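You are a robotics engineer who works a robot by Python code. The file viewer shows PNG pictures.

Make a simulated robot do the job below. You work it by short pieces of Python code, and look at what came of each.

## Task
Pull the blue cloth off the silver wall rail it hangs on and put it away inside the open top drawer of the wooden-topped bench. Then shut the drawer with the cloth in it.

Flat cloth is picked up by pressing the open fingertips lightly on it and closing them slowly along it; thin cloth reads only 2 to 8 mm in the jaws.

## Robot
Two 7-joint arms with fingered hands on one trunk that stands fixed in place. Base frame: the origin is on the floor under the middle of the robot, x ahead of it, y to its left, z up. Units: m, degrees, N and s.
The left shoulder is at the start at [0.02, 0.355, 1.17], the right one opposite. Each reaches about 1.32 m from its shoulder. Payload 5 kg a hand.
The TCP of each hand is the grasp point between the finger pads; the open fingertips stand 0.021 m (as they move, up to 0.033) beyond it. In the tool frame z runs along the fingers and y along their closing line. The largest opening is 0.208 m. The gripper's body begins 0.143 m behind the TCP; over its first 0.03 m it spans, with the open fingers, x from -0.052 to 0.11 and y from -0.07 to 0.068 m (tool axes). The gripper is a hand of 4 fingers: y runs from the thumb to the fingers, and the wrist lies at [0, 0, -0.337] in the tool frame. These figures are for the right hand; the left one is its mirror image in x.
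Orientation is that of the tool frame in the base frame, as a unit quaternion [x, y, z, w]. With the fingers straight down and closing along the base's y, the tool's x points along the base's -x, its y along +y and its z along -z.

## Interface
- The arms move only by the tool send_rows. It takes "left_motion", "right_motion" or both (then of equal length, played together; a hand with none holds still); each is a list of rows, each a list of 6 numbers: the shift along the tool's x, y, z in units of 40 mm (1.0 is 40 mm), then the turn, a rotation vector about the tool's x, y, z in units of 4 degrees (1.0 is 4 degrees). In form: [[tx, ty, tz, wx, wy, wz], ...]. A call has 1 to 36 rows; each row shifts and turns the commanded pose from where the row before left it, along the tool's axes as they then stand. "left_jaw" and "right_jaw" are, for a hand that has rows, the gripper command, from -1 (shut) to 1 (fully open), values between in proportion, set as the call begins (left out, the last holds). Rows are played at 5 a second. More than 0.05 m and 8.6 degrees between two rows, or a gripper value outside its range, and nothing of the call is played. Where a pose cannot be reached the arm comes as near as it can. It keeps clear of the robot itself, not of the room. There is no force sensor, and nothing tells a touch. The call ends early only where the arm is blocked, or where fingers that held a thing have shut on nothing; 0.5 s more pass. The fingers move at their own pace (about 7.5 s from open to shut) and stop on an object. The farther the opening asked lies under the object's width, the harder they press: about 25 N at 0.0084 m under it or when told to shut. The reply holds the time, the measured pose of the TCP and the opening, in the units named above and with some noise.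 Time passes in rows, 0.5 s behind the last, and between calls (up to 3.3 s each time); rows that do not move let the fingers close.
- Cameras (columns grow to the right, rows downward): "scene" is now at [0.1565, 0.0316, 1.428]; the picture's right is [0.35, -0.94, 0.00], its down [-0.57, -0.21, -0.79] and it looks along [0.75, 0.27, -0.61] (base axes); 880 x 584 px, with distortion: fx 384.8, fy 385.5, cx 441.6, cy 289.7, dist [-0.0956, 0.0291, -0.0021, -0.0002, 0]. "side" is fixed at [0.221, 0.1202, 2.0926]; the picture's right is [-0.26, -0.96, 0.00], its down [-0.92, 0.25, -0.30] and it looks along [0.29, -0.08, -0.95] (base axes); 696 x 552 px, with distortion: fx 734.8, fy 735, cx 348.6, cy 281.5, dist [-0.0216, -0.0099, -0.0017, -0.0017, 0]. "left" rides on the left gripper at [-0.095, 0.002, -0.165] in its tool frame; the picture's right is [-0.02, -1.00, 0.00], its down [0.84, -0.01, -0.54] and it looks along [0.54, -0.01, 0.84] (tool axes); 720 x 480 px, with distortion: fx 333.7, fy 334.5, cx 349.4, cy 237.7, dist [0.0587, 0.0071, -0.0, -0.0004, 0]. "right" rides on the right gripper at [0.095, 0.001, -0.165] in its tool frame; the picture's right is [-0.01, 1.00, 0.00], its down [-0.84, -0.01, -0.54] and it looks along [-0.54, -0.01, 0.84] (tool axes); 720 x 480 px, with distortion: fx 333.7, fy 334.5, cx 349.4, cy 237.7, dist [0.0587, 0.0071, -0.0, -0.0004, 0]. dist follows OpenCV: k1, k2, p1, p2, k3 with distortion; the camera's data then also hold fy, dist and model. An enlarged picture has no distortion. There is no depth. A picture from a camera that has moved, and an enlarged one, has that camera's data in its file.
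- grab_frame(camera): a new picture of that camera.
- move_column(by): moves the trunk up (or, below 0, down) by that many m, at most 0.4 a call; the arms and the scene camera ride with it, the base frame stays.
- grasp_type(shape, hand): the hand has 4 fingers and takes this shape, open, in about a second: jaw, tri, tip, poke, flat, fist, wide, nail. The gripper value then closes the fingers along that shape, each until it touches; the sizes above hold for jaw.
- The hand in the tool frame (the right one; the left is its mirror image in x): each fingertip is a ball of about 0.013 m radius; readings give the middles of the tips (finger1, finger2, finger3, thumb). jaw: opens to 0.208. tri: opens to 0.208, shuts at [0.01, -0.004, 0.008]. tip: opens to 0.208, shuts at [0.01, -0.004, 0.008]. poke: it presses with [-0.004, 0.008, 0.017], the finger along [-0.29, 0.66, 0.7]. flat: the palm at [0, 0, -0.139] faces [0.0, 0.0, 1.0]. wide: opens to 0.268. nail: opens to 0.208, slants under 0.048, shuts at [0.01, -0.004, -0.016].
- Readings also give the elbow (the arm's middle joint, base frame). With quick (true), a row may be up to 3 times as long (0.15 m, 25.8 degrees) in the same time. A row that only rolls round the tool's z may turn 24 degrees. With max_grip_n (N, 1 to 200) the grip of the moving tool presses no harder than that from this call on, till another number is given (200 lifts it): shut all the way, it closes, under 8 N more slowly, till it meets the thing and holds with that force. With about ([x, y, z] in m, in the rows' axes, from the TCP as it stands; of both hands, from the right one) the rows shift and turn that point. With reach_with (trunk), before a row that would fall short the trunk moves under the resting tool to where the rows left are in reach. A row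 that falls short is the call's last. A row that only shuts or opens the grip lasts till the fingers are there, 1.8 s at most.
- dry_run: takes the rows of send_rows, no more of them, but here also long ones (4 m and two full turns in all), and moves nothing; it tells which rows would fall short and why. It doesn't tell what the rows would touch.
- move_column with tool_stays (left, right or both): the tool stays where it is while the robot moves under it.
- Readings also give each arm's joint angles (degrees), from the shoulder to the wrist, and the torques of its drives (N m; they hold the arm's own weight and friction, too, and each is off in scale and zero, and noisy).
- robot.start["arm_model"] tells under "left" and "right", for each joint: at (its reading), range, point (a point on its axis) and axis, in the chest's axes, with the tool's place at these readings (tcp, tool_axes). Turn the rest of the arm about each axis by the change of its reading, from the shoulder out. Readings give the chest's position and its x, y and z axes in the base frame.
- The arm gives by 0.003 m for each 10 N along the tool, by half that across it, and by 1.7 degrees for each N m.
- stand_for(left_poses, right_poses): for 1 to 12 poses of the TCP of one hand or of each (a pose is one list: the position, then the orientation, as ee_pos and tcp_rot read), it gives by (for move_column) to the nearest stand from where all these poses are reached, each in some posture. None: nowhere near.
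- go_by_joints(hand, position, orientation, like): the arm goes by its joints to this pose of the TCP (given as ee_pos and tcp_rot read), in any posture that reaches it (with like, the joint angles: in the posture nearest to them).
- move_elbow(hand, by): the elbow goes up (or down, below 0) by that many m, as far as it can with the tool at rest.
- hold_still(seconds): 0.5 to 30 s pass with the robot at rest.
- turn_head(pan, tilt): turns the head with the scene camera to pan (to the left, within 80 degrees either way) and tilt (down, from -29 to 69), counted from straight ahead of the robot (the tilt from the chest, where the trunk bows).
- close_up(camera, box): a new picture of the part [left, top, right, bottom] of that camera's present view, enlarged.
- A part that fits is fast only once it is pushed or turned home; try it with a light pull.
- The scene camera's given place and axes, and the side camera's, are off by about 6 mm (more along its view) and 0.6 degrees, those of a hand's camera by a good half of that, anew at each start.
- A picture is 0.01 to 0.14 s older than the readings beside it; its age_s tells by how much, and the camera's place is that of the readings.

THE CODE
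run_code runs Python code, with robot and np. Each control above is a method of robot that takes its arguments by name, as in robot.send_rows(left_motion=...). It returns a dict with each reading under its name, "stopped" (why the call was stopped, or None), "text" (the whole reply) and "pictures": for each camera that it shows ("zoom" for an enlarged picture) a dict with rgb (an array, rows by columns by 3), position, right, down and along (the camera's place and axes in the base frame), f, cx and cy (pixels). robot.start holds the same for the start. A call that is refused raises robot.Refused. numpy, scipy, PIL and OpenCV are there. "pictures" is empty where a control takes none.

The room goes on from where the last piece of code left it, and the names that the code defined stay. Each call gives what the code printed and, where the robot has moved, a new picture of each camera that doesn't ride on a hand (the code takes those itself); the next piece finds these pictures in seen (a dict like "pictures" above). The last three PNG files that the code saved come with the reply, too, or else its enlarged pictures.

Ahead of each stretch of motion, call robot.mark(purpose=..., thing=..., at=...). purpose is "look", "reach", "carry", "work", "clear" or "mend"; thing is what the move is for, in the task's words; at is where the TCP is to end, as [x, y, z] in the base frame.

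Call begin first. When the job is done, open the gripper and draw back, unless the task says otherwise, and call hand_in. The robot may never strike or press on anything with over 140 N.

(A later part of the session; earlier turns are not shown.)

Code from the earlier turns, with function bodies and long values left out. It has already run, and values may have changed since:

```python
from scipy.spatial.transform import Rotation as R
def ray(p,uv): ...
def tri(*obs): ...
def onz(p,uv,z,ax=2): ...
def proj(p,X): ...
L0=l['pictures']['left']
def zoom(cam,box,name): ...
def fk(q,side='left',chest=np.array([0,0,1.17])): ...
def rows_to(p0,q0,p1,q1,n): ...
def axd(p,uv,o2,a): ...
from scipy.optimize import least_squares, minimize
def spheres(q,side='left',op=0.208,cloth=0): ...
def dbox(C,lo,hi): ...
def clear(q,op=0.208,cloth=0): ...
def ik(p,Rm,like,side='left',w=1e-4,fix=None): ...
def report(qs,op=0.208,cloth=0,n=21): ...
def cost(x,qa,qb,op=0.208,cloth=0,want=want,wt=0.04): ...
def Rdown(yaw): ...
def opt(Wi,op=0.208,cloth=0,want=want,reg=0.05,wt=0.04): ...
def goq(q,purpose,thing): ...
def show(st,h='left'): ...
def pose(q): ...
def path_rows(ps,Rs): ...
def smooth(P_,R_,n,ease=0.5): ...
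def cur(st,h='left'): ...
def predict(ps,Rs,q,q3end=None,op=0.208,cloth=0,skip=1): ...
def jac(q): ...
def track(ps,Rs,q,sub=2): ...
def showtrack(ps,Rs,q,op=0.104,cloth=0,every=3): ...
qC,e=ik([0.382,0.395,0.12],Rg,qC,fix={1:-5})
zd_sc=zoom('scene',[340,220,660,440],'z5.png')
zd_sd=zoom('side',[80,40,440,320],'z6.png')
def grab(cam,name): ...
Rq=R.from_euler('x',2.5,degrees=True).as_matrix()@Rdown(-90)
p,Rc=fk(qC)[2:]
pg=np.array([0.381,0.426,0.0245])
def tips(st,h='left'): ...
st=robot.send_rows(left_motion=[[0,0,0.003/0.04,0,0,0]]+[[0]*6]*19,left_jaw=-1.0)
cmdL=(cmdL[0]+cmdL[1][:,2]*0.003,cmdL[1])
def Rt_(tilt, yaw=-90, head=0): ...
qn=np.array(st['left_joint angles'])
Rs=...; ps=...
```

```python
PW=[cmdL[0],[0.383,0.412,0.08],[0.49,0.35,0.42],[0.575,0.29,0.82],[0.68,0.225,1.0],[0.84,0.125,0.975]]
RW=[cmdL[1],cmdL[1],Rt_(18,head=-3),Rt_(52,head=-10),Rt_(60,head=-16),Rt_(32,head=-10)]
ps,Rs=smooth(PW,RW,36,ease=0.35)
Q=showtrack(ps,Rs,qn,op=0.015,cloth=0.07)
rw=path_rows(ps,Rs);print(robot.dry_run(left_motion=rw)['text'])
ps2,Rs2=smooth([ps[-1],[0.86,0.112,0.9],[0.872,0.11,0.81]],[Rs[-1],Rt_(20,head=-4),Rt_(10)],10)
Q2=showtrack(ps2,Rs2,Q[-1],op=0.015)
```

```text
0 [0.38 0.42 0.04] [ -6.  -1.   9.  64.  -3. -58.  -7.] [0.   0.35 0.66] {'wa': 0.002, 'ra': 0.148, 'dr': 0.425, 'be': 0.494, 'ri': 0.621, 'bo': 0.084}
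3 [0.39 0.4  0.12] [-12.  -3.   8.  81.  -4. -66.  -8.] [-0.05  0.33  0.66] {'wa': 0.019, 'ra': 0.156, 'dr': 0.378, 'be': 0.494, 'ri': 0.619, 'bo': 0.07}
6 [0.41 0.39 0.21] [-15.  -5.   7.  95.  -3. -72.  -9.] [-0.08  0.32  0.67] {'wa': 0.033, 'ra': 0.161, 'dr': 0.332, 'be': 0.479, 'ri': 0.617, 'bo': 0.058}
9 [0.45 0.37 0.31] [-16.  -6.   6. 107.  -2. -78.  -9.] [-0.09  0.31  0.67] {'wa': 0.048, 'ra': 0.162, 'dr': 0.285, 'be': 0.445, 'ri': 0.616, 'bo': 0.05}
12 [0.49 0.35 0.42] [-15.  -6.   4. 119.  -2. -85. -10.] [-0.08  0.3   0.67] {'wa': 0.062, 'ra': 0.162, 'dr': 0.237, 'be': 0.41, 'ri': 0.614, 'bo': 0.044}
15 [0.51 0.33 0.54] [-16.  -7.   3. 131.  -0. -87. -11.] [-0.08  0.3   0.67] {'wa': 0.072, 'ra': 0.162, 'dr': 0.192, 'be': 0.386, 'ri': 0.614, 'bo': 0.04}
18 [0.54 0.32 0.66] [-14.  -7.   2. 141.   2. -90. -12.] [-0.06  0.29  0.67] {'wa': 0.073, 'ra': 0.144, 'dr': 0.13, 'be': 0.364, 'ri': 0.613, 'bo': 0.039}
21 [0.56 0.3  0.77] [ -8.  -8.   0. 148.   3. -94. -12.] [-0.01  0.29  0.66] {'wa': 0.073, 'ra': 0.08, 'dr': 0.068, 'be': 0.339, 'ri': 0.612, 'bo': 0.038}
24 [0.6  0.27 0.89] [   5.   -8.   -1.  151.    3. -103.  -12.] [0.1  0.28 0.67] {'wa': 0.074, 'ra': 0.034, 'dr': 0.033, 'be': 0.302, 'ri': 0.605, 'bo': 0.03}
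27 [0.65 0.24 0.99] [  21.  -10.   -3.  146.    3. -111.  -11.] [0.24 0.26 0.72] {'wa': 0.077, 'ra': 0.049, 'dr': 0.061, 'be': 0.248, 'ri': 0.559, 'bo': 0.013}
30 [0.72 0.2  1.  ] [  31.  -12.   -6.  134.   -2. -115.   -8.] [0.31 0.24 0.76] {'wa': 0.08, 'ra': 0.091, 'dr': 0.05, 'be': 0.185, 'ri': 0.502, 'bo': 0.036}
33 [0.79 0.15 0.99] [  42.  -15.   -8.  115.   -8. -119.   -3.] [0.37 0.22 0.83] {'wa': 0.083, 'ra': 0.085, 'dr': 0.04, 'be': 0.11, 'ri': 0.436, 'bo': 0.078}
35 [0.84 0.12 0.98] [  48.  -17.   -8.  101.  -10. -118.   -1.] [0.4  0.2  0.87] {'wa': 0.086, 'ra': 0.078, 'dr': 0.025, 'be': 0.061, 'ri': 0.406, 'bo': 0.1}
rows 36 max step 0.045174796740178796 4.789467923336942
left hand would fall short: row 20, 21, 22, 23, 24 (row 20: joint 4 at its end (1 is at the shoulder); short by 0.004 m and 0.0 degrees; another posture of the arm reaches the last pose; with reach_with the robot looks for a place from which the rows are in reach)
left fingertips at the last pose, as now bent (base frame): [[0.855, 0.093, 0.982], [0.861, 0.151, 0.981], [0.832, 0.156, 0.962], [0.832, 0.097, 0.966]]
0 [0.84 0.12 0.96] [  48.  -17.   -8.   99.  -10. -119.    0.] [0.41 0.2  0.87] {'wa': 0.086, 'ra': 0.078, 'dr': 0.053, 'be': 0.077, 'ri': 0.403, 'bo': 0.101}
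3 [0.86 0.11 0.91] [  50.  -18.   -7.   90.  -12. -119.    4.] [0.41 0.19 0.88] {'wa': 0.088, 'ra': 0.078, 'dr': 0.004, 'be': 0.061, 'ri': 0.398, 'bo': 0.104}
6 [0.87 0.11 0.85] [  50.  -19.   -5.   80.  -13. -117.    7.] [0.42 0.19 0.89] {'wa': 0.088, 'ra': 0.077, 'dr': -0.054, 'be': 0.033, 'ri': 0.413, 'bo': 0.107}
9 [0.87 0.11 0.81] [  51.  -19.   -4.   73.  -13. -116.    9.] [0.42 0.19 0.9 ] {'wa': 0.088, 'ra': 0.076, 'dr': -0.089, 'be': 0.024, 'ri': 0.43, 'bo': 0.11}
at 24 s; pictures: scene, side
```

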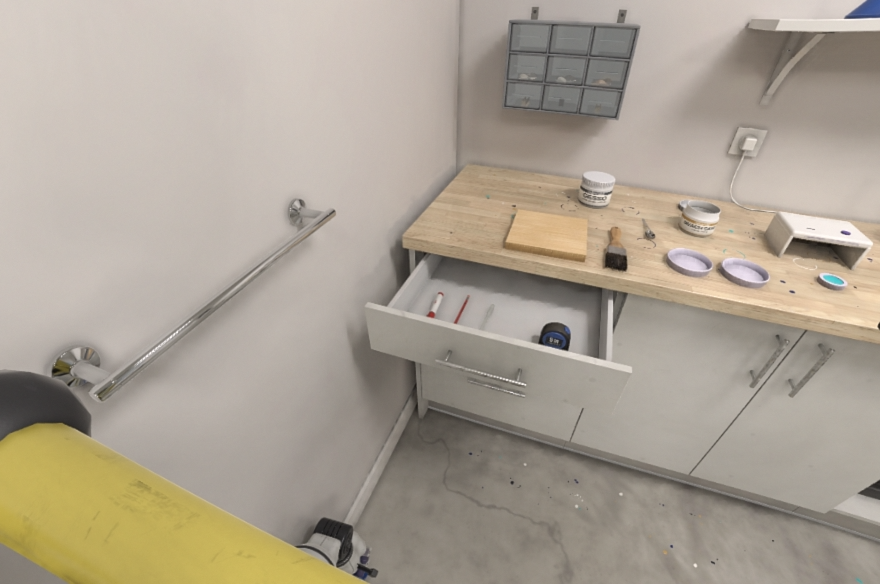

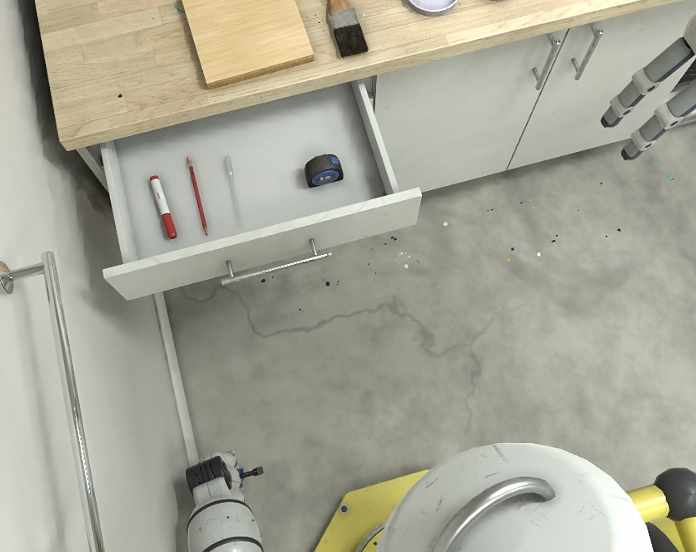

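```python
def build(x,n=36):
    x=x.reshape(-1,5)
    PW=[cmdL[0],[0.383,0.412,0.08]]+[list(r_[:3]) for r_ in x]
    RW=[cmdL[1],cmdL[1]]+[Rt_(r_[3]*200,head=r_[4]*200) for r_ in x]
    ps,Rs=smooth(PW,RW,n,ease=0.3)
    ps2,Rs2=smooth([ps[-1],[0.872,0.11,0.81]],[Rs[-1],Rt_(12)],4)
    return ps,Rs,ps2,Rs2
x0=np.array([[0.49,0.29,0.42,25/200,-5/200],[0.57,0.17,0.82,65/200,-20/200],[0.68,0.12,1.0,65/200,-25/200],[0.84,0.11,0.97,36/200,-10/200]]).ravel()
def f(d):
    ps,Rs,ps2,Rs2=build(x0+d,24)
    Q=track(np.vstack([ps,ps2[1:]]),np.vstack([Rs,Rs2[1:]]),qn);e=list(0.25*d)+list(2*d[-5:-2])
    for i,q in enumerate(Q):
        e+=[0.02*max(0,q[3]-138),0.02*max(0,-108-q[5]),0.02*max(0,-17-q[1])]
        c=clear(q,0.015,0.08)[0]
        if i>2: e+=[3*max(0,0.045-c['wall']),3*max(0,0.045-c['rail']),1.5*max(0,0.02-c['body'])]
        if i<23: e+=[3*max(0,0.04-c['drawer'])]
    return np.array(e)
o=least_squares(f,np.zeros_like(x0),x_scale=0.05,max_nfev=30);xs=x0+o.x
print(o.cost,(xs.reshape(-1,5)*[1,1,1,200,200]).round(3))
ps,Rs,ps2,Rs2=build(xs)
Q=showtrack(ps,Rs,qn,op=0.015,cloth=0.08,every=2);Q2=showtrack(ps2,Rs2,Q[-1],op=0.015)
rw=path_rows(ps,Rs);print(robot.dry_run(left_motion=rw)['text'])
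```

```text
0.01473677126597993 [[ 5.0800e-01  2.8200e-01  4.0500e-01  2.4813e+01 -7.2860e+00]
 [ 5.7900e-01  9.9000e-02  8.6300e-01  5.7665e+01 -6.0893e+01]
 [ 7.2300e-01  4.5000e-02  1.0510e+00  5.9347e+01 -2.9296e+01]
 [ 8.4200e-01  1.1100e-01  9.6800e-01  8.4974e+01 -1.6594e+01]]
0 [0.38 0.42 0.05] [ -6.  -1.   9.  65.  -3. -59.  -7.] [0.   0.35 0.66] {'wa': 0.003, 'ra': 0.148, 'dr': 0.422, 'be': 0.493, 'ri': 0.621, 'bo': 0.083}
2 [0.39 0.4  0.1 ] [-10.  -3.   8.  77.  -4. -64.  -8.] [-0.04  0.33  0.66] {'wa': 0.017, 'ra': 0.154, 'dr': 0.389, 'be': 0.495, 'ri': 0.619, 'bo': 0.072}
4 [0.4  0.38 0.16] [-14.  -4.   7.  88.  -3. -67.  -9.] [-0.07  0.32  0.67] {'wa': 0.035, 'ra': 0.16, 'dr': 0.364, 'be': 0.49, 'ri': 0.617, 'bo': 0.061}
6 [0.43 0.36 0.22] [-17.  -5.   5.  97.  -3. -69.  -9.] [-0.09  0.31  0.67] {'wa': 0.056, 'ra': 0.163, 'dr': 0.336, 'be': 0.468, 'ri': 0.616, 'bo': 0.051}
8 [0.46 0.33 0.29] [-17.  -7.   4. 105.  -3. -71. -10.] [-0.1   0.3   0.68] {'wa': 0.072, 'ra': 0.164, 'dr': 0.3, 'be': 0.44, 'ri': 0.614, 'bo': 0.041}
10 [0.49 0.3  0.35] [-18.  -8.   1. 112.  -3. -73. -11.] [-0.1   0.29  0.68] {'wa': 0.074, 'ra': 0.165, 'dr': 0.268, 'be': 0.408, 'ri': 0.613, 'bo': 0.032}
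12 [0.51 0.27 0.43] [-18.  -8.  -1. 119.  -2. -75. -13.] [-0.1   0.28  0.68] {'wa': 0.074, 'ra': 0.166, 'dr': 0.232, 'be': 0.387, 'ri': 0.612, 'bo': 0.03}
14 [0.53 0.24 0.5 ] [-17.  -5.  -3. 126.   6. -79. -18.] [-0.09  0.31  0.67] {'wa': 0.07, 'ra': 0.163, 'dr': 0.188, 'be': 0.374, 'ri': 0.616, 'bo': 0.05}
16 [0.54 0.21 0.58] [-15.  -3.  -4. 132.  15. -85. -22.] [-0.07  0.33  0.67] {'wa': 0.067, 'ra': 0.159, 'dr': 0.152, 'be': 0.365, 'ri': 0.619, 'bo': 0.053}
18 [0.54 0.17 0.66] [-10.  -1.  -4. 136.  24. -90. -25.] [-0.03  0.34  0.66] {'wa': 0.056, 'ra': 0.153, 'dr': 0.099, 'be': 0.356, 'ri': 0.622, 'bo': 0.062}
20 [0.55 0.14 0.74] [ -3.  -0.  -3. 138.  33. -95. -27.] [0.03 0.35 0.66] {'wa': 0.047, 'ra': 0.112, 'dr': 0.079, 'be': 0.346, 'ri': 0.587, 'bo': 0.084}
22 [0.57 0.11 0.82] [   5.    0.   -2.  138.   42. -100.  -28.] [0.1  0.36 0.67] {'wa': 0.044, 'ra': 0.067, 'dr': 0.048, 'be': 0.333, 'ri': 0.537, 'bo': 0.091}
24 [0.59 0.09 0.89] [  12.   -1.   -3.  137.   44. -103.  -25.] [0.16 0.34 0.68] {'wa': 0.059, 'ra': 0.041, 'dr': 0.035, 'be': 0.312, 'ri': 0.484, 'bo': 0.077}
26 [0.63 0.07 0.97] [  22.   -6.   -9.  138.   31. -106.  -13.] [0.24 0.3  0.71] {'wa': 0.071, 'ra': 0.081, 'dr': 0.058, 'be': 0.271, 'ri': 0.427, 'bo': 0.044}
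28 [0.68 0.05 1.03] [  31.   -9.  -14.  134.   18. -108.   -6.] [0.31 0.26 0.76] {'wa': 0.075, 'ra': 0.098, 'dr': 0.078, 'be': 0.226, 'ri': 0.392, 'bo': 0.048}
30 [0.73 0.05 1.05] [  33.  -10.  -18.  130.    8. -104.   -1.] [0.32 0.25 0.77] {'wa': 0.077, 'ra': 0.095, 'dr': 0.09, 'be': 0.185, 'ri': 0.387, 'bo': 0.052}
32 [0.78 0.06 1.03] [ 25.  -8. -19. 129.   3. -84.  -1.] [0.27 0.27 0.73] {'wa': 0.074, 'ra': 0.107, 'dr': 0.073, 'be': 0.135, 'ri': 0.395, 'bo': 0.035}
34 [0.82 0.09 0.99] [ 17.  -5. -17. 124.   1. -62.  -1.] [0.2 0.3 0.7] {'wa': 0.07, 'ra': 0.119, 'dr': 0.033, 'be': 0.081, 'ri': 0.42, 'bo': 0.042}
35 [0.84 0.11 0.97] [ 14.  -4. -16. 121.   0. -51.  -0.] [0.18 0.31 0.69] {'wa': 0.069, 'ra': 0.123, 'dr': 0.008, 'be': 0.058, 'ri': 0.44, 'bo': 0.05}
0 [0.85 0.11 0.94] [ 20.  -9. -15. 119.  -4. -70.   1.] [0.22 0.27 0.71] {'wa': 0.075, 'ra': 0.118, 'dr': 0.003, 'be': 0.076, 'ri': 0.426, 'bo': 0.015}
3 [0.87 0.11 0.81] [  50.  -18.   -5.   76.  -12. -115.   10.] [0.41 0.19 0.89] {'wa': 0.088, 'ra': 0.078, 'dr': -0.089, 'be': 0.026, 'ri': 0.428, 'bo': 0.105}
rows 36 max step 0.04714589788071051 5.929629901886898
every row is in reach
left fingertips at the last pose, as now bent (base frame): [[0.841, 0.081, 0.988], [0.856, 0.137, 0.984], [0.853, 0.138, 0.949], [0.839, 0.082, 0.96]]
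at 24 s; pictures: scene, side
```

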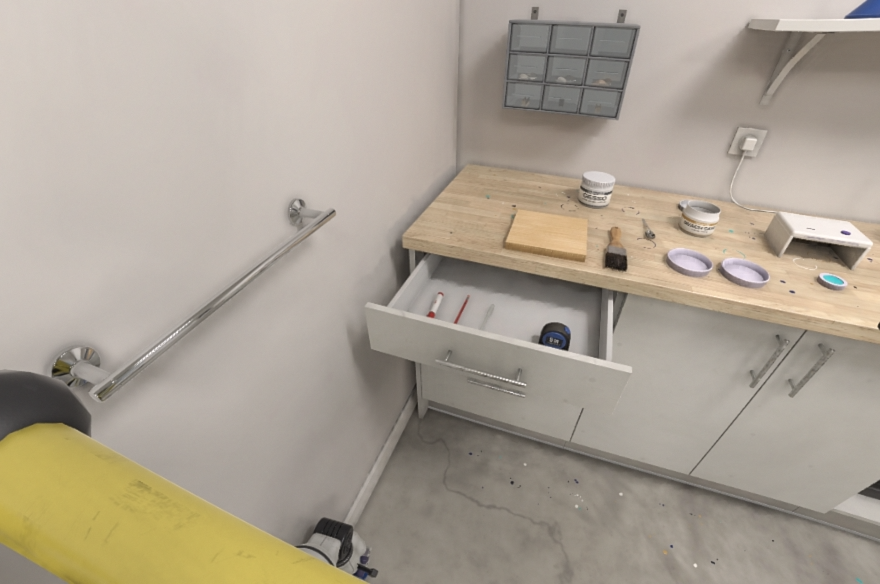

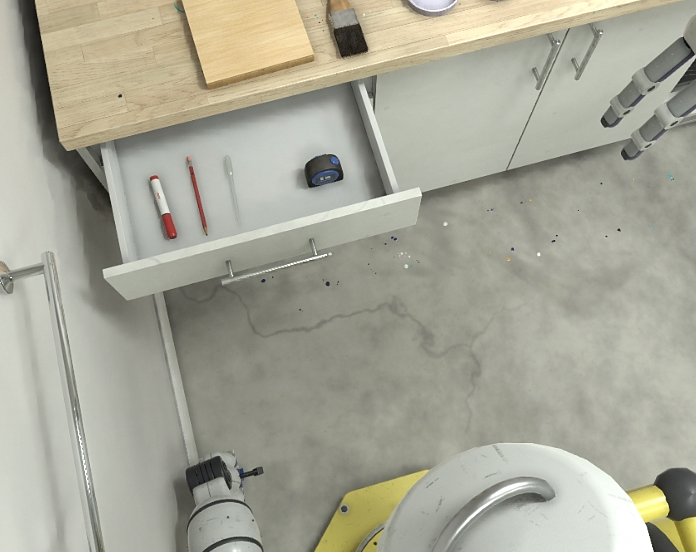

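```python
ps,Rs=smooth([cmdL[0],[0.383,0.412,0.08],[0.43,0.36,0.23]],[cmdL[1],cmdL[1],Rt_(10,-84,-3)],12,ease=0.8)
Q=showtrack(ps,Rs,qn,op=0.015,every=5)
robot.mark(purpose='carry',thing='blue cloth',at=[0.43,0.36,0.23])
st=robot.send_rows(left_motion=path_rows(ps,Rs));show(st);cmdL=(ps[-1],Rs[-1])
H5=grab('left','h5.png');za=zoom('scene',[290,450,470,570],'za.png');zb=zoom('side',[150,370,330,510],'zb.png')
```

```text
0 [0.38 0.42 0.03] [ -5.  -1.   9.  61.  -3. -56.  -7.] [0.02 0.35 0.66] {'wa': -0.002, 'ra': 0.146, 'dr': 0.436, 'be': 0.494, 'ri': 0.621, 'bo': 0.087}
5 [0.39 0.4  0.13] [-12.  -4.   9.  82.  -3. -66.  -7.] [-0.05  0.33  0.66] {'wa': 0.022, 'ra': 0.157, 'dr': 0.376, 'be': 0.495, 'ri': 0.618, 'bo': 0.065}
10 [0.43 0.36 0.22] [-16.  -7.   8.  97.  -3. -71.  -6.] [-0.08  0.3   0.67] {'wa': 0.051, 'ra': 0.162, 'dr': 0.33, 'be': 0.467, 'ri': 0.614, 'bo': 0.042}
11 [0.43 0.36 0.23] [-16.  -7.   8.  98.  -3. -71.  -6.] [-0.08  0.3   0.67] {'wa': 0.053, 'ra': 0.162, 'dr': 0.326, 'be': 0.464, 'ri': 0.614, 'bo': 0.04}
rows 12 max step 0.026066127073539735 1.7227143551090787
stopped None
time: 27.1
left_ee_pos: [0.4299, 0.361, 0.2285]
left_tcp_rot: [0.688, 0.721, 0.057, 0.065]
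left_opening: 0.0066
left_shape: jaw
left_fingertips: [[-0.0294, 0.023, 0.0068], [0.0281, 0.0176, 0.0066], [0.0291, -0.0172, 0.0044], [-0.0285, -0.0051, 0.0063]]
left_joint angles: [-15.7, -6.9, 7.6, 97.5, -2.6, -71.2, -6.3]
left_joint torques: [13.64, -3.06, -0.49, 26.74, 0.19, 0.81, 0.0]
left_elbow: [-0.0837, 0.2968, 0.6722]
left joints allow a turn about the tool's z of: [290.0, -30.0]
chest position: [-0.0002, 0.0003, 1.1704]
at 27 s; pictures: scene, side, h5.png, za.png, zb.png
```

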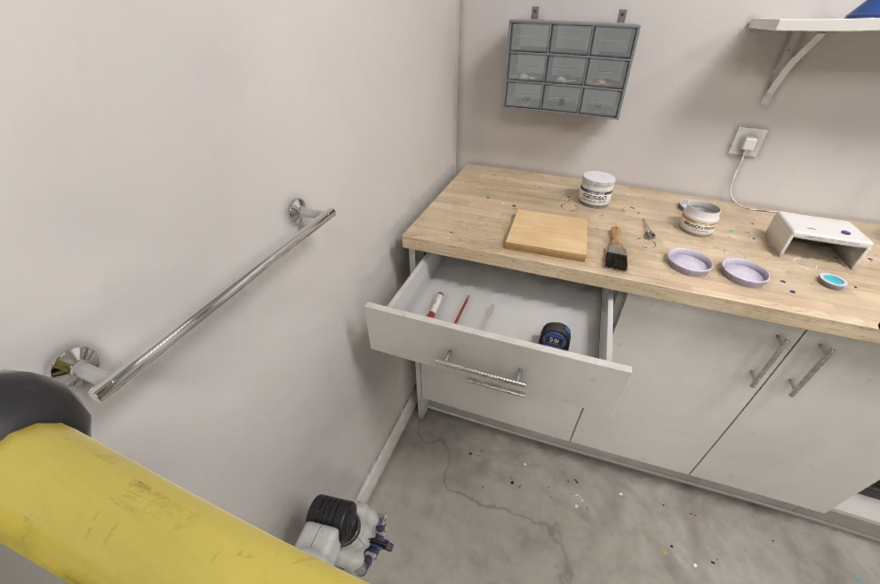

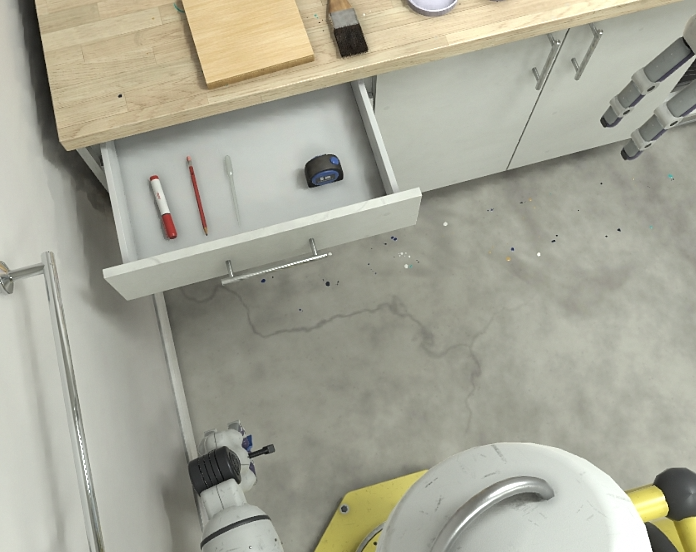

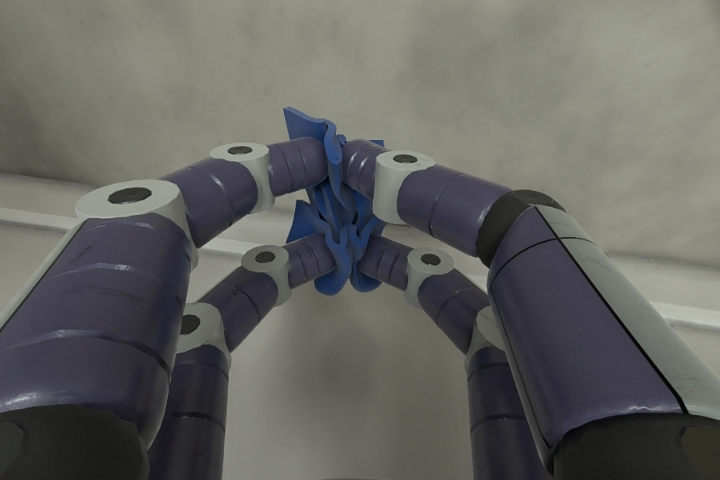

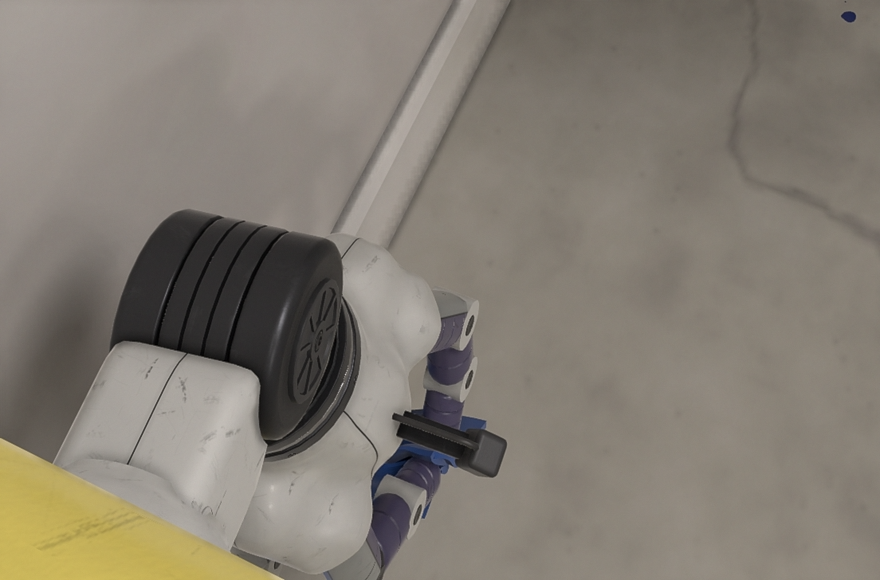

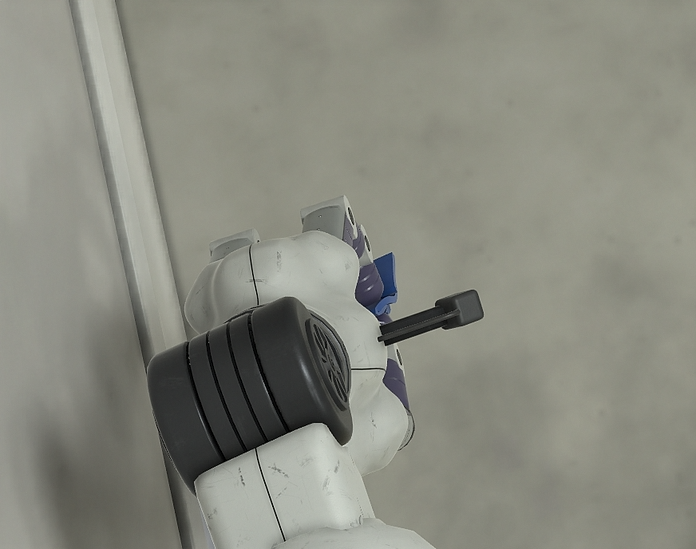

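```python
qn=np.array(st['left_joint angles'])
PW=[cmdL[0],[0.505,0.27,0.43],[0.56,0.09,0.84],[0.69,0.06,1.02],[0.87,0.11,0.975]]
RW=[cmdL[1],Rt_(26,-68,-14),Rt_(64,-20,-50),Rt_(66,5,-34),Rt_(42,18,-20)]
ps,Rs=smooth(PW,RW,36,ease=0.5)
Q=showtrack(ps,Rs,qn,op=0.015,cloth=0.07,every=2)
ps2,Rs2=smooth([ps[-1],[0.895,0.12,0.815]],[Rs[-1],Rt_(20,15,-15)],9)
Q2=showtrack(ps2,Rs2,Q[-1],op=0.015)
rw=path_rows(ps,Rs);print(robot.dry_run(left_motion=rw)['text'])
```

```text
0 [0.44 0.35 0.24] [-16.  -8.   8.  99.  -2. -72.  -6.] [-0.08  0.29  0.67] {'wa': 0.058, 'ra': 0.163, 'dr': 0.321, 'be': 0.459, 'ri': 0.613, 'bo': 0.036}
2 [0.45 0.34 0.28] [-17.  -9.   7. 104.  -2. -73.  -5.] [-0.09  0.28  0.68] {'wa': 0.07, 'ra': 0.164, 'dr': 0.303, 'be': 0.446, 'ri': 0.611, 'bo': 0.027}
4 [0.47 0.32 0.32] [-17. -10.   6. 108.  -2. -74.  -5.] [-0.09  0.27  0.68] {'wa': 0.077, 'ra': 0.165, 'dr': 0.284, 'be': 0.43, 'ri': 0.608, 'bo': 0.016}
6 [0.49 0.3  0.37] [-18. -12.   5. 113.  -2. -75.  -4.] [-0.1   0.25  0.68] {'wa': 0.08, 'ra': 0.167, 'dr': 0.267, 'be': 0.412, 'ri': 0.605, 'bo': 0.002}
8 [0.5  0.27 0.42] [-18. -14.   4. 119.  -2. -76.  -3.] [-0.1   0.23  0.69] {'wa': 0.083, 'ra': 0.168, 'dr': 0.238, 'be': 0.397, 'ri': 0.599, 'bo': -0.015}
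10 [0.51 0.25 0.48] [-17. -16.   4. 124.   3. -81.  -3.] [-0.09  0.22  0.69] {'wa': 0.085, 'ra': 0.168, 'dr': 0.201, 'be': 0.386, 'ri': 0.594, 'bo': -0.025}
12 [0.52 0.21 0.55] [-16. -18.   5. 129.   9. -87.  -1.] [-0.08  0.2   0.69] {'wa': 0.087, 'ra': 0.167, 'dr': 0.172, 'be': 0.377, 'ri': 0.587, 'bo': -0.039}
14 [0.53 0.18 0.62] [-14. -21.   6. 134.  14. -92.   1.] [-0.06  0.18  0.7 ] {'wa': 0.091, 'ra': 0.165, 'dr': 0.135, 'be': 0.371, 'ri': 0.575, 'bo': -0.054}
16 [0.54 0.14 0.69] [-11. -24.   7. 138.  18. -97.   5.] [-0.03  0.15  0.7 ] {'wa': 0.095, 'ra': 0.163, 'dr': 0.105, 'be': 0.365, 'ri': 0.559, 'bo': -0.061}
18 [0.54 0.12 0.76] [  -7.  -28.    8.  140.   23. -101.    8.] [-0.    0.12  0.72] {'wa': 0.1, 'ra': 0.132, 'dr': 0.078, 'be': 0.356, 'ri': 0.539, 'bo': -0.07}
20 [0.56 0.09 0.82] [  -3.  -31.    9.  142.   27. -104.   13.] [0.03 0.1  0.73] {'wa': 0.104, 'ra': 0.106, 'dr': 0.059, 'be': 0.344, 'ri': 0.516, 'bo': -0.08}
22 [0.58 0.08 0.89] [   2.  -36.    7.  144.   20. -105.   22.] [0.07 0.06 0.76] {'wa': 0.11, 'ra': 0.084, 'dr': 0.05, 'be': 0.321, 'ri': 0.464, 'bo': -0.104}
24 [0.62 0.07 0.97] [  11.  -42.    4.  143.    8. -106.   33.] [0.13 0.02 0.8 ] {'wa': 0.116, 'ra': 0.088, 'dr': 0.07, 'be': 0.28, 'ri': 0.41, 'bo': -0.135}
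26 [0.67 0.06 1.01] [  18.  -46.    4.  139.   -2. -104.   42.] [ 0.17 -0.01  0.84] {'wa': 0.12, 'ra': 0.116, 'dr': 0.076, 'be': 0.238, 'ri': 0.37, 'bo': -0.104}
28 [0.71 0.06 1.02] [  24.  -48.    5.  133.  -11. -101.   50.] [ 0.19 -0.02  0.87] {'wa': 0.122, 'ra': 0.145, 'dr': 0.07, 'be': 0.193, 'ri': 0.352, 'bo': -0.082}
30 [0.76 0.07 1.02] [  32.  -47.    8.  125.  -20. -101.   57.] [ 0.24 -0.01  0.89] {'wa': 0.121, 'ra': 0.139, 'dr': 0.066, 'be': 0.145, 'ri': 0.357, 'bo': -0.044}
32 [0.81 0.09 1.  ] [  39.  -45.   12.  116.  -25. -101.   64.] [0.28 0.   0.91] {'wa': 0.119, 'ra': 0.132, 'dr': 0.054, 'be': 0.097, 'ri': 0.375, 'bo': -0.008}
34 [0.85 0.1  0.99] [  45.  -42.   16.  108.  -28. -101.   70.] [0.31 0.02 0.92] {'wa': 0.117, 'ra': 0.126, 'dr': 0.036, 'be': 0.051, 'ri': 0.399, 'bo': 0.021}
35 [0.87 0.11 0.98] [  47.  -41.   18.  104.  -29. -100.   72.] [0.33 0.03 0.93] {'wa': 0.115, 'ra': 0.123, 'dr': 0.025, 'be': 0.031, 'ri': 0.41, 'bo': 0.033}
0 [0.87 0.11 0.96] [  47.  -41.   18.  103.  -29. -100.   72.] [0.33 0.03 0.93] {'wa': 0.115, 'ra': 0.122, 'dr': 0.04, 'be': 0.047, 'ri': 0.413, 'bo': 0.034}
3 [0.88 0.11 0.91] [  47.  -39.   19.   96.  -32. -101.   75.] [0.34 0.05 0.92] {'wa': 0.113, 'ra': 0.119, 'dr': -0.014, 'be': 0.034, 'ri': 0.429, 'bo': 0.044}
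6 [0.89 0.12 0.84] [  49.  -36.   21.   86.  -35. -102.   78.] [0.36 0.06 0.92] {'wa': 0.11, 'ra': 0.114, 'dr': -0.073, 'be': 0.024, 'ri': 0.426, 'bo': 0.058}
8 [0.9  0.12 0.82] [  50.  -35.   21.   81.  -36. -102.   80.] [0.37 0.07 0.92] {'wa': 0.109, 'ra': 0.111, 'dr': -0.085, 'be': 0.02, 'ri': 0.427, 'bo': 0.065}
rows 36 max step 0.043311712560163064 5.724764286738121
every row is in reach
left fingertips at the last pose, as now bent (base frame): [[0.899, 0.132, 0.983], [0.854, 0.124, 0.948], [0.848, 0.091, 0.957], [0.896, 0.104, 0.989]]
at 27 s; pictures: scene, side
```

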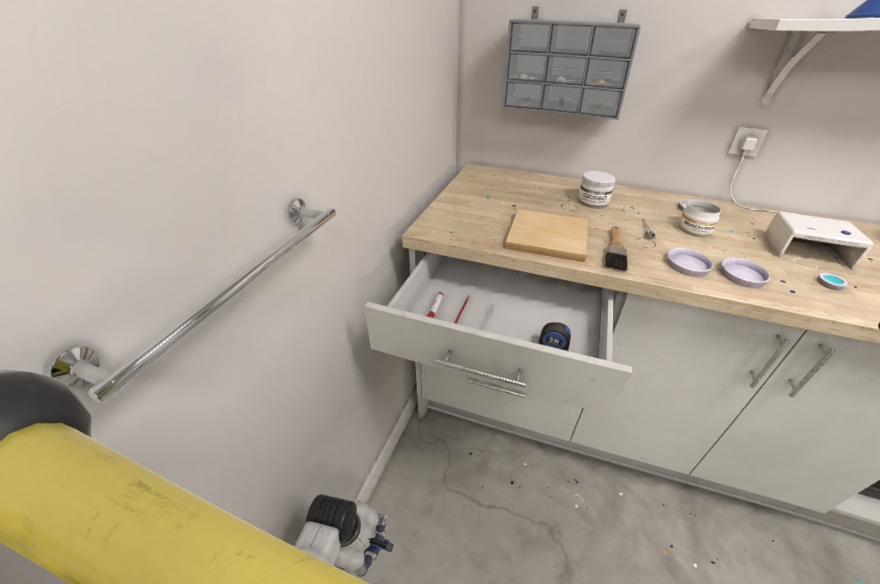

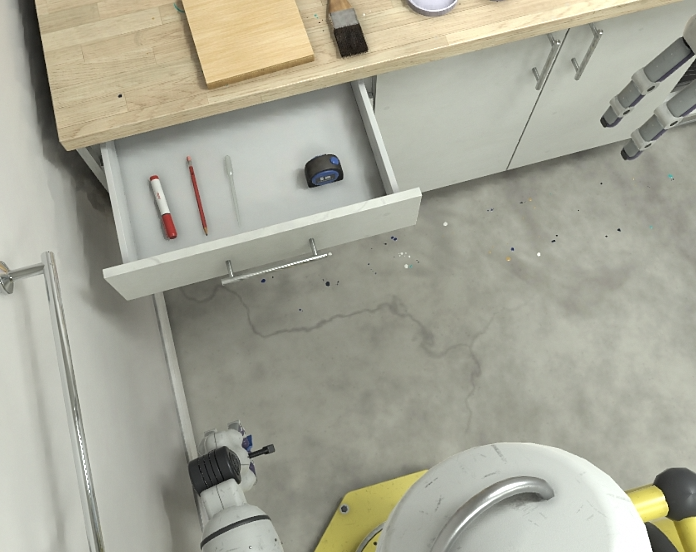

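```python
PW=[cmdL[0],[0.505,0.27,0.43],[0.565,0.09,0.85],[0.69,0.06,1.02],[0.865,0.11,0.975]]
RW=[cmdL[1],Rt_(27,-84,-14),Rt_(68,-62,-52),Rt_(70,-32,-35),Rt_(42,16,-20)]
ps,Rs=smooth(PW,RW,36,ease=0.5)
Q=showtrack(ps,Rs,qn,op=0.015,cloth=0.07,every=2)
for q2 in (-20,-10,-2):
    res=[];em=0
    for i in range(6,36,2):
        q,e=ik(ps[i+1],Rs[i+1],Q[i],fix={1:q2});res.append(clear(q,0.015,0.07)[0]);em=max(em,e)
    print(q2,round(em,4),{k:round(float(min(x[k] for x in res)),3) for k in res[0]})
rw=path_rows(ps,Rs);print(robot.dry_run(left_motion=rw)['text'])
```

```text
0 [0.44 0.35 0.25] [-16.  -7.   7. 100.  -2. -72.  -7.] [-0.09  0.3   0.67] {'wa': 0.059, 'ra': 0.163, 'dr': 0.321, 'be': 0.459, 'ri': 0.613, 'bo': 0.038}
2 [0.45 0.34 0.28] [-17.  -8.   5. 104.  -2. -72.  -8.] [-0.09  0.29  0.68] {'wa': 0.073, 'ra': 0.164, 'dr': 0.302, 'be': 0.446, 'ri': 0.613, 'bo': 0.035}
4 [0.47 0.31 0.33] [-18.  -8.   4. 110.  -1. -73.  -9.] [-0.1   0.29  0.68] {'wa': 0.074, 'ra': 0.165, 'dr': 0.282, 'be': 0.426, 'ri': 0.612, 'bo': 0.031}
6 [0.49 0.29 0.39] [-19.  -8.   1. 116.  -0. -74. -11.] [-0.11  0.28  0.68] {'wa': 0.074, 'ra': 0.166, 'dr': 0.265, 'be': 0.407, 'ri': 0.612, 'bo': 0.028}
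8 [0.51 0.26 0.45] [-19.  -8.  -1. 122.   2. -75. -13.] [-0.11  0.28  0.68] {'wa': 0.074, 'ra': 0.167, 'dr': 0.226, 'be': 0.391, 'ri': 0.612, 'bo': 0.028}
10 [0.52 0.23 0.52] [-19.  -8.  -1. 128.  10. -79. -14.] [-0.11  0.29  0.68] {'wa': 0.074, 'ra': 0.166, 'dr': 0.192, 'be': 0.38, 'ri': 0.613, 'bo': 0.03}
12 [0.53 0.19 0.59] [-17.  -8.  -1. 133.  17. -82. -15.] [-0.1   0.28  0.68] {'wa': 0.074, 'ra': 0.165, 'dr': 0.159, 'be': 0.372, 'ri': 0.612, 'bo': 0.03}
14 [0.54 0.16 0.67] [-15.  -9.  -0. 137.  24. -85. -15.] [-0.07  0.28  0.67] {'wa': 0.075, 'ra': 0.162, 'dr': 0.113, 'be': 0.364, 'ri': 0.611, 'bo': 0.025}
16 [0.54 0.12 0.75] [-11. -10.   0. 140.  32. -88. -14.] [-0.04  0.27  0.67] {'wa': 0.076, 'ra': 0.145, 'dr': 0.08, 'be': 0.355, 'ri': 0.582, 'bo': 0.021}
18 [0.56 0.1  0.82] [ -6. -11.   2. 141.  40. -90. -13.] [0.01 0.26 0.67] {'wa': 0.078, 'ra': 0.112, 'dr': 0.056, 'be': 0.341, 'ri': 0.52, 'bo': 0.015}
20 [0.59 0.08 0.9 ] [  1. -17.   1. 143.  34. -93.  -1.] [0.07 0.21 0.68] {'wa': 0.086, 'ra': 0.082, 'dr': 0.049, 'be': 0.313, 'ri': 0.462, 'bo': -0.026}
22 [0.64 0.07 0.99] [ 12. -25.  -2. 141.  20. -98.  14.] [0.15 0.14 0.73] {'wa': 0.097, 'ra': 0.085, 'dr': 0.068, 'be': 0.26, 'ri': 0.415, 'bo': -0.074}
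24 [0.69 0.06 1.02] [ 17. -32.  -3. 137.   7. -97.  25.] [0.18 0.09 0.77] {'wa': 0.105, 'ra': 0.118, 'dr': 0.074, 'be': 0.213, 'ri': 0.402, 'bo': -0.089}
26 [0.74 0.06 1.02] [ 22. -36.  -2. 131.  -4. -97.  35.] [0.21 0.05 0.81] {'wa': 0.11, 'ra': 0.136, 'dr': 0.069, 'be': 0.173, 'ri': 0.404, 'bo': -0.066}
28 [0.77 0.07 1.02] [ 28. -40.   2. 125. -14. -98.  44.] [0.24 0.03 0.84] {'wa': 0.114, 'ra': 0.134, 'dr': 0.066, 'be': 0.135, 'ri': 0.406, 'bo': -0.042}
30 [0.81 0.08 1.01] [ 34. -41.   6. 119. -20. -99.  53.] [0.27 0.02 0.87] {'wa': 0.116, 'ra': 0.131, 'dr': 0.058, 'be': 0.102, 'ri': 0.405, 'bo': -0.018}
32 [0.83 0.09 1.  ] [  40.  -42.   11.  113.  -25. -100.   61.] [0.29 0.02 0.9 ] {'wa': 0.116, 'ra': 0.128, 'dr': 0.046, 'be': 0.072, 'ri': 0.403, 'bo': 0.004}
34 [0.86 0.1  0.98] [  44.  -41.   15.  107.  -27. -101.   68.] [0.32 0.03 0.92] {'wa': 0.115, 'ra': 0.124, 'dr': 0.032, 'be': 0.046, 'ri': 0.409, 'bo': 0.024}
35 [0.86 0.11 0.98] [  46.  -41.   17.  105.  -28. -101.   70.] [0.33 0.03 0.92] {'wa': 0.115, 'ra': 0.123, 'dr': 0.025, 'be': 0.036, 'ri': 0.413, 'bo': 0.032}
-20 0.0 {'wall': 0.09, 'rail': 0.082, 'drawer': 0.032, 'bench': 0.046, 'right': 0.402, 'body': -0.063}
-10 0.0 {'wall': 0.077, 'rail': 0.073, 'drawer': 0.032, 'bench': 0.046, 'right': 0.402, 'body': 0.01}
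-2 0.0 {'wall': 0.064, 'rail': 0.053, 'drawer': 0.032, 'bench': 0.046, 'right': 0.402, 'body': 0.051}
rows 36 max step 0.05175260500336319 7.8644690795234204
every row is in reach
left fingertips at the last pose, as now bent (base frame): [[0.894, 0.131, 0.984], [0.849, 0.125, 0.949], [0.843, 0.092, 0.957], [0.891, 0.104, 0.989]]
at 27 s; pictures: scene, side
```

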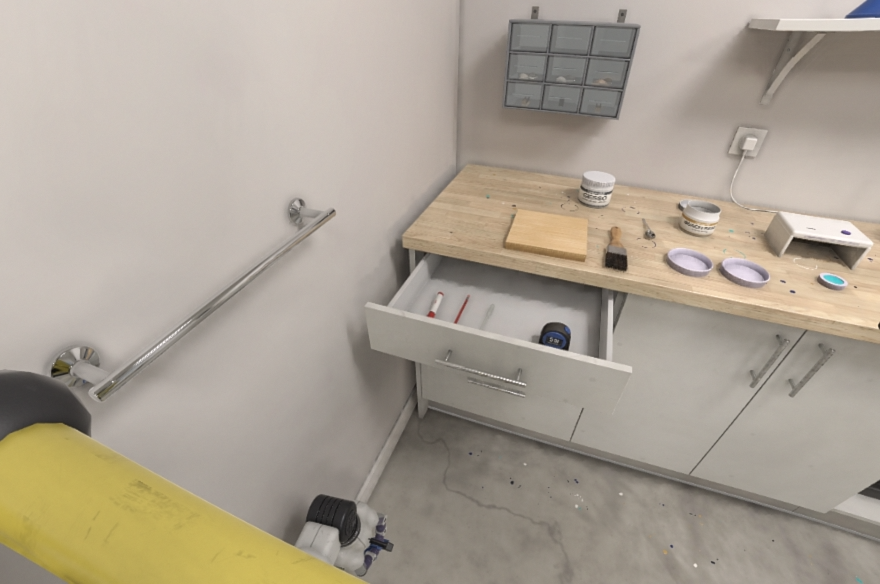

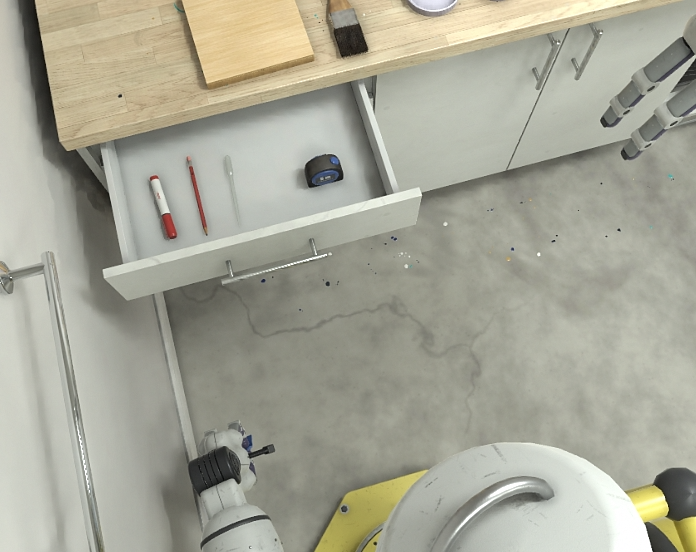

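```python
PW=[cmdL[0],[0.505,0.265,0.43],[0.565,0.07,0.85],[0.69,0.045,1.015],[0.86,0.11,0.975]]
ps,Rs=smooth(PW,RW,36,ease=0.3)
Q=track(ps,Rs,qn);print(Q[:,3].max(),Q[:,1].max())
rw=path_rows(ps,Rs);d=robot.dry_run(left_motion=rw)['text'];print(d);assert d.startswith('every')
robot.mark(purpose='carry',thing='blue cloth',at=[0.86,0.11,0.975])
st=robot.send_rows(left_motion=rw);show(st);cmdL=(ps[-1],Rs[-1])
H6=grab('left','h6.png');zb=zoom('side',[80,40,440,320],'zb.png')
```

```text
142.3051569122066 -7.345614236505371
rows 36 max step 0.047180382545569145 7.446841069987379
every row is in reach
left fingertips at the last pose, as now bent (base frame): [[0.89, 0.131, 0.984], [0.844, 0.125, 0.949], [0.838, 0.092, 0.957], [0.886, 0.104, 0.99]]
stopped None
time: 34.7
left_ee_pos: [0.8605, 0.1083, 0.9769]
left_tcp_rot: [0.035, 0.933, -0.113, 0.339]
left_opening: 0.0062
left_shape: jaw
left_fingertips: [[-0.0294, 0.023, 0.0068], [0.0281, 0.0176, 0.0066], [0.0294, -0.0149, 0.0032], [-0.0269, -0.004, 0.008]]
left_joint angles: [44.2, -9.9, -11.2, 105.5, 4.7, -108.6, 104.1]
left_joint torques: [57.93, -9.9, 2.42, 19.16, -0.01, 3.56, 0.25]
left_elbow: [0.3932, 0.2607, 0.8349]
left joints allow a turn about the tool's z of: [340.0, -20.0]
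chest position: [-0.0003, 0.0002, 1.1709]
at 35 s; pictures: scene, side, h6.png, zb.png
```

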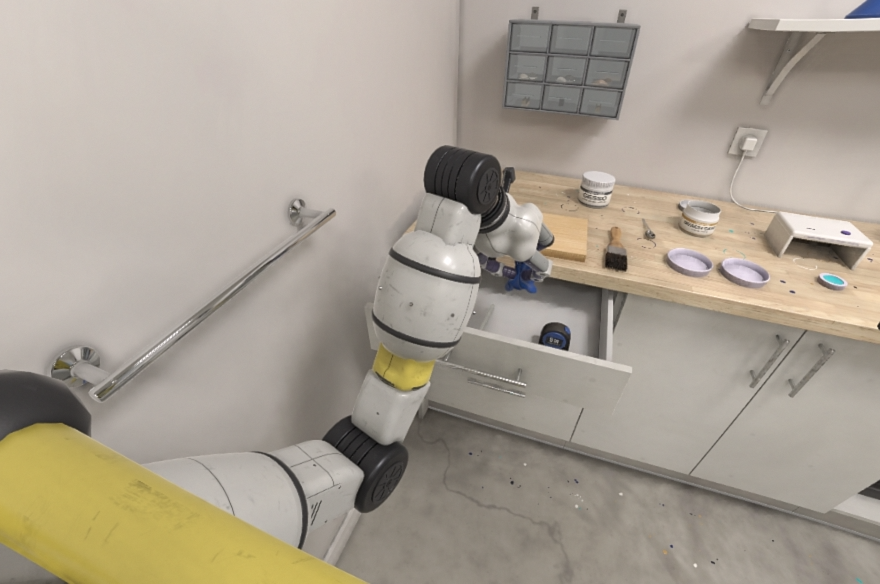

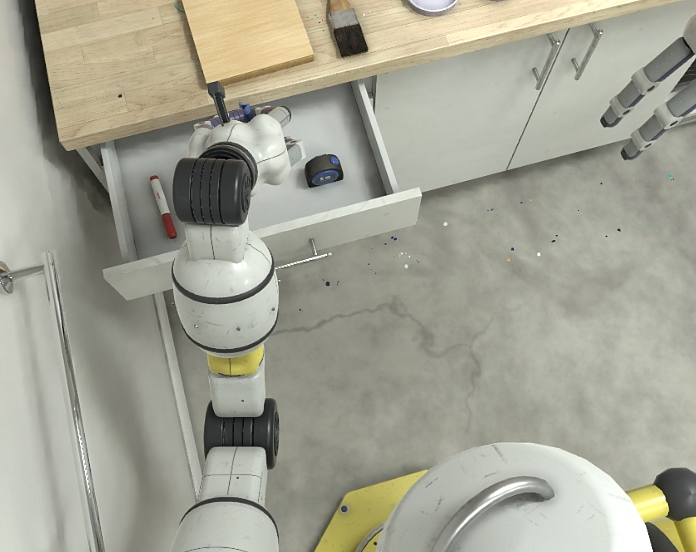

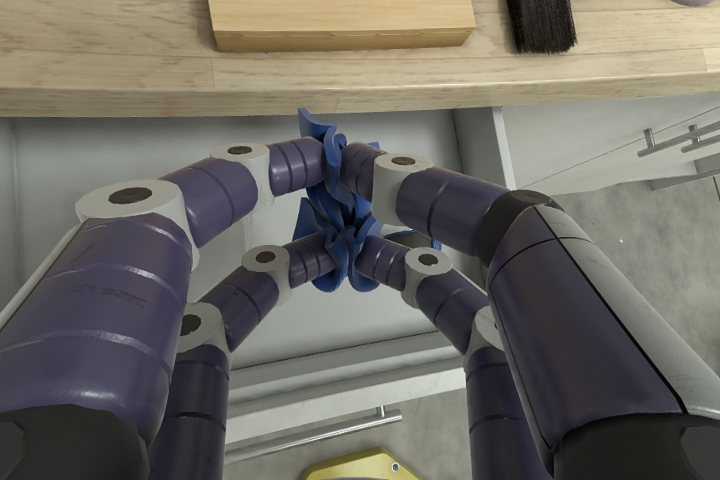

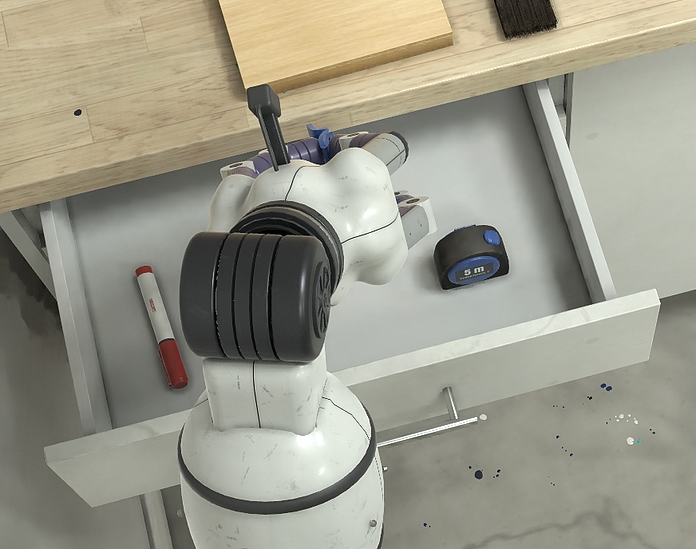

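```python
qn=np.array(st['left_joint angles'])
print('bench lower edge',onz(H6,(250,115),0.876),'tape',onz(zd_sd,(434,255),0.80),onz(zd_sd,(443,291),0.762),onz(zd_sd,(509,272),0.762))
pp=[0.895,0.12,0.818]
ps,Rs=smooth([cmdL[0],[0.872,0.118,0.89],pp],[cmdL[1],Rt_(35,14,-16),Rt_(26,12,-12)],10,ease=0.9)
Q=showtrack(ps,Rs,qn,op=0.015)
rw=path_rows(ps,Rs);d=robot.dry_run(left_motion=rw)['text'];print(d);assert d.startswith('every')
robot.mark(purpose='carry',thing='blue cloth',at=pp)
st=robot.send_rows(left_motion=rw);show(st);cmdL=(ps[-1],Rs[-1])
H7=grab('left','h7.png');zb=zoom('side',[80,40,440,320],'zb.png');za=zoom('scene',[340,220,660,440],'za.png')
```

```text
bench lower edge [0.978  0.1612 0.876 ] tape [0.858  0.0341 0.8   ] [0.8348 0.0327 0.762 ] [ 0.8376 -0.0382  0.762 ]
0 [0.86 0.11 0.97] [  44.  -10.  -11.  105.    4. -108.  104.] [0.39 0.26 0.83] {'wa': 0.076, 'ra': 0.071, 'dr': 0.046, 'be': 0.06, 'ri': 0.461, 'bo': 0.106}
3 [0.87 0.12 0.92] [  42.   -9.  -12.  102.    3. -108.  105.] [0.38 0.27 0.82] {'wa': 0.075, 'ra': 0.074, 'dr': -0.004, 'be': 0.048, 'ri': 0.464, 'bo': 0.102}
6 [0.88 0.12 0.85] [  42.   -9.  -13.   94.    1. -107.  106.] [0.39 0.27 0.82] {'wa': 0.075, 'ra': 0.073, 'dr': -0.066, 'be': 0.033, 'ri': 0.472, 'bo': 0.103}
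9 [0.9  0.12 0.82] [  44.   -9.  -13.   87.    0. -106.  107.] [0.39 0.26 0.83] {'wa': 0.076, 'ra': 0.07, 'dr': -0.085, 'be': 0.02, 'ri': 0.479, 'bo': 0.108}
rows 10 max step 0.02303184764762039 2.6641898448144414
every row is in reach
left fingertips at the last pose, as now bent (base frame): [[0.925, 0.142, 0.822], [0.872, 0.136, 0.799], [0.87, 0.104, 0.805], [0.923, 0.115, 0.824]]
stopped None
time: 37.8
left_ee_pos: [0.8959, 0.1185, 0.8189]
left_tcp_rot: [0.0, 0.974, -0.048, 0.22]
left_opening: 0.0062
left_shape: jaw
left_fingertips: [[-0.0294, 0.023, 0.0068], [0.0281, 0.0176, 0.0066], [0.0294, -0.0149, 0.0032], [-0.0269, -0.004, 0.008]]
left_joint angles: [43.9, -9.8, -12.5, 87.5, 0.0, -106.1, 106.0]
left_joint torques: [61.65, -11.29, 1.93, 23.93, -0.3, 2.26, 0.08]
left_elbow: [0.3949, 0.2629, 0.8346]
left joints allow a turn about the tool's z of: [330.0, -30.0]
chest position: [-0.0005, 0.0004, 1.1709]
at 38 s; pictures: scene, side, h7.png, zb.png, za.png
```

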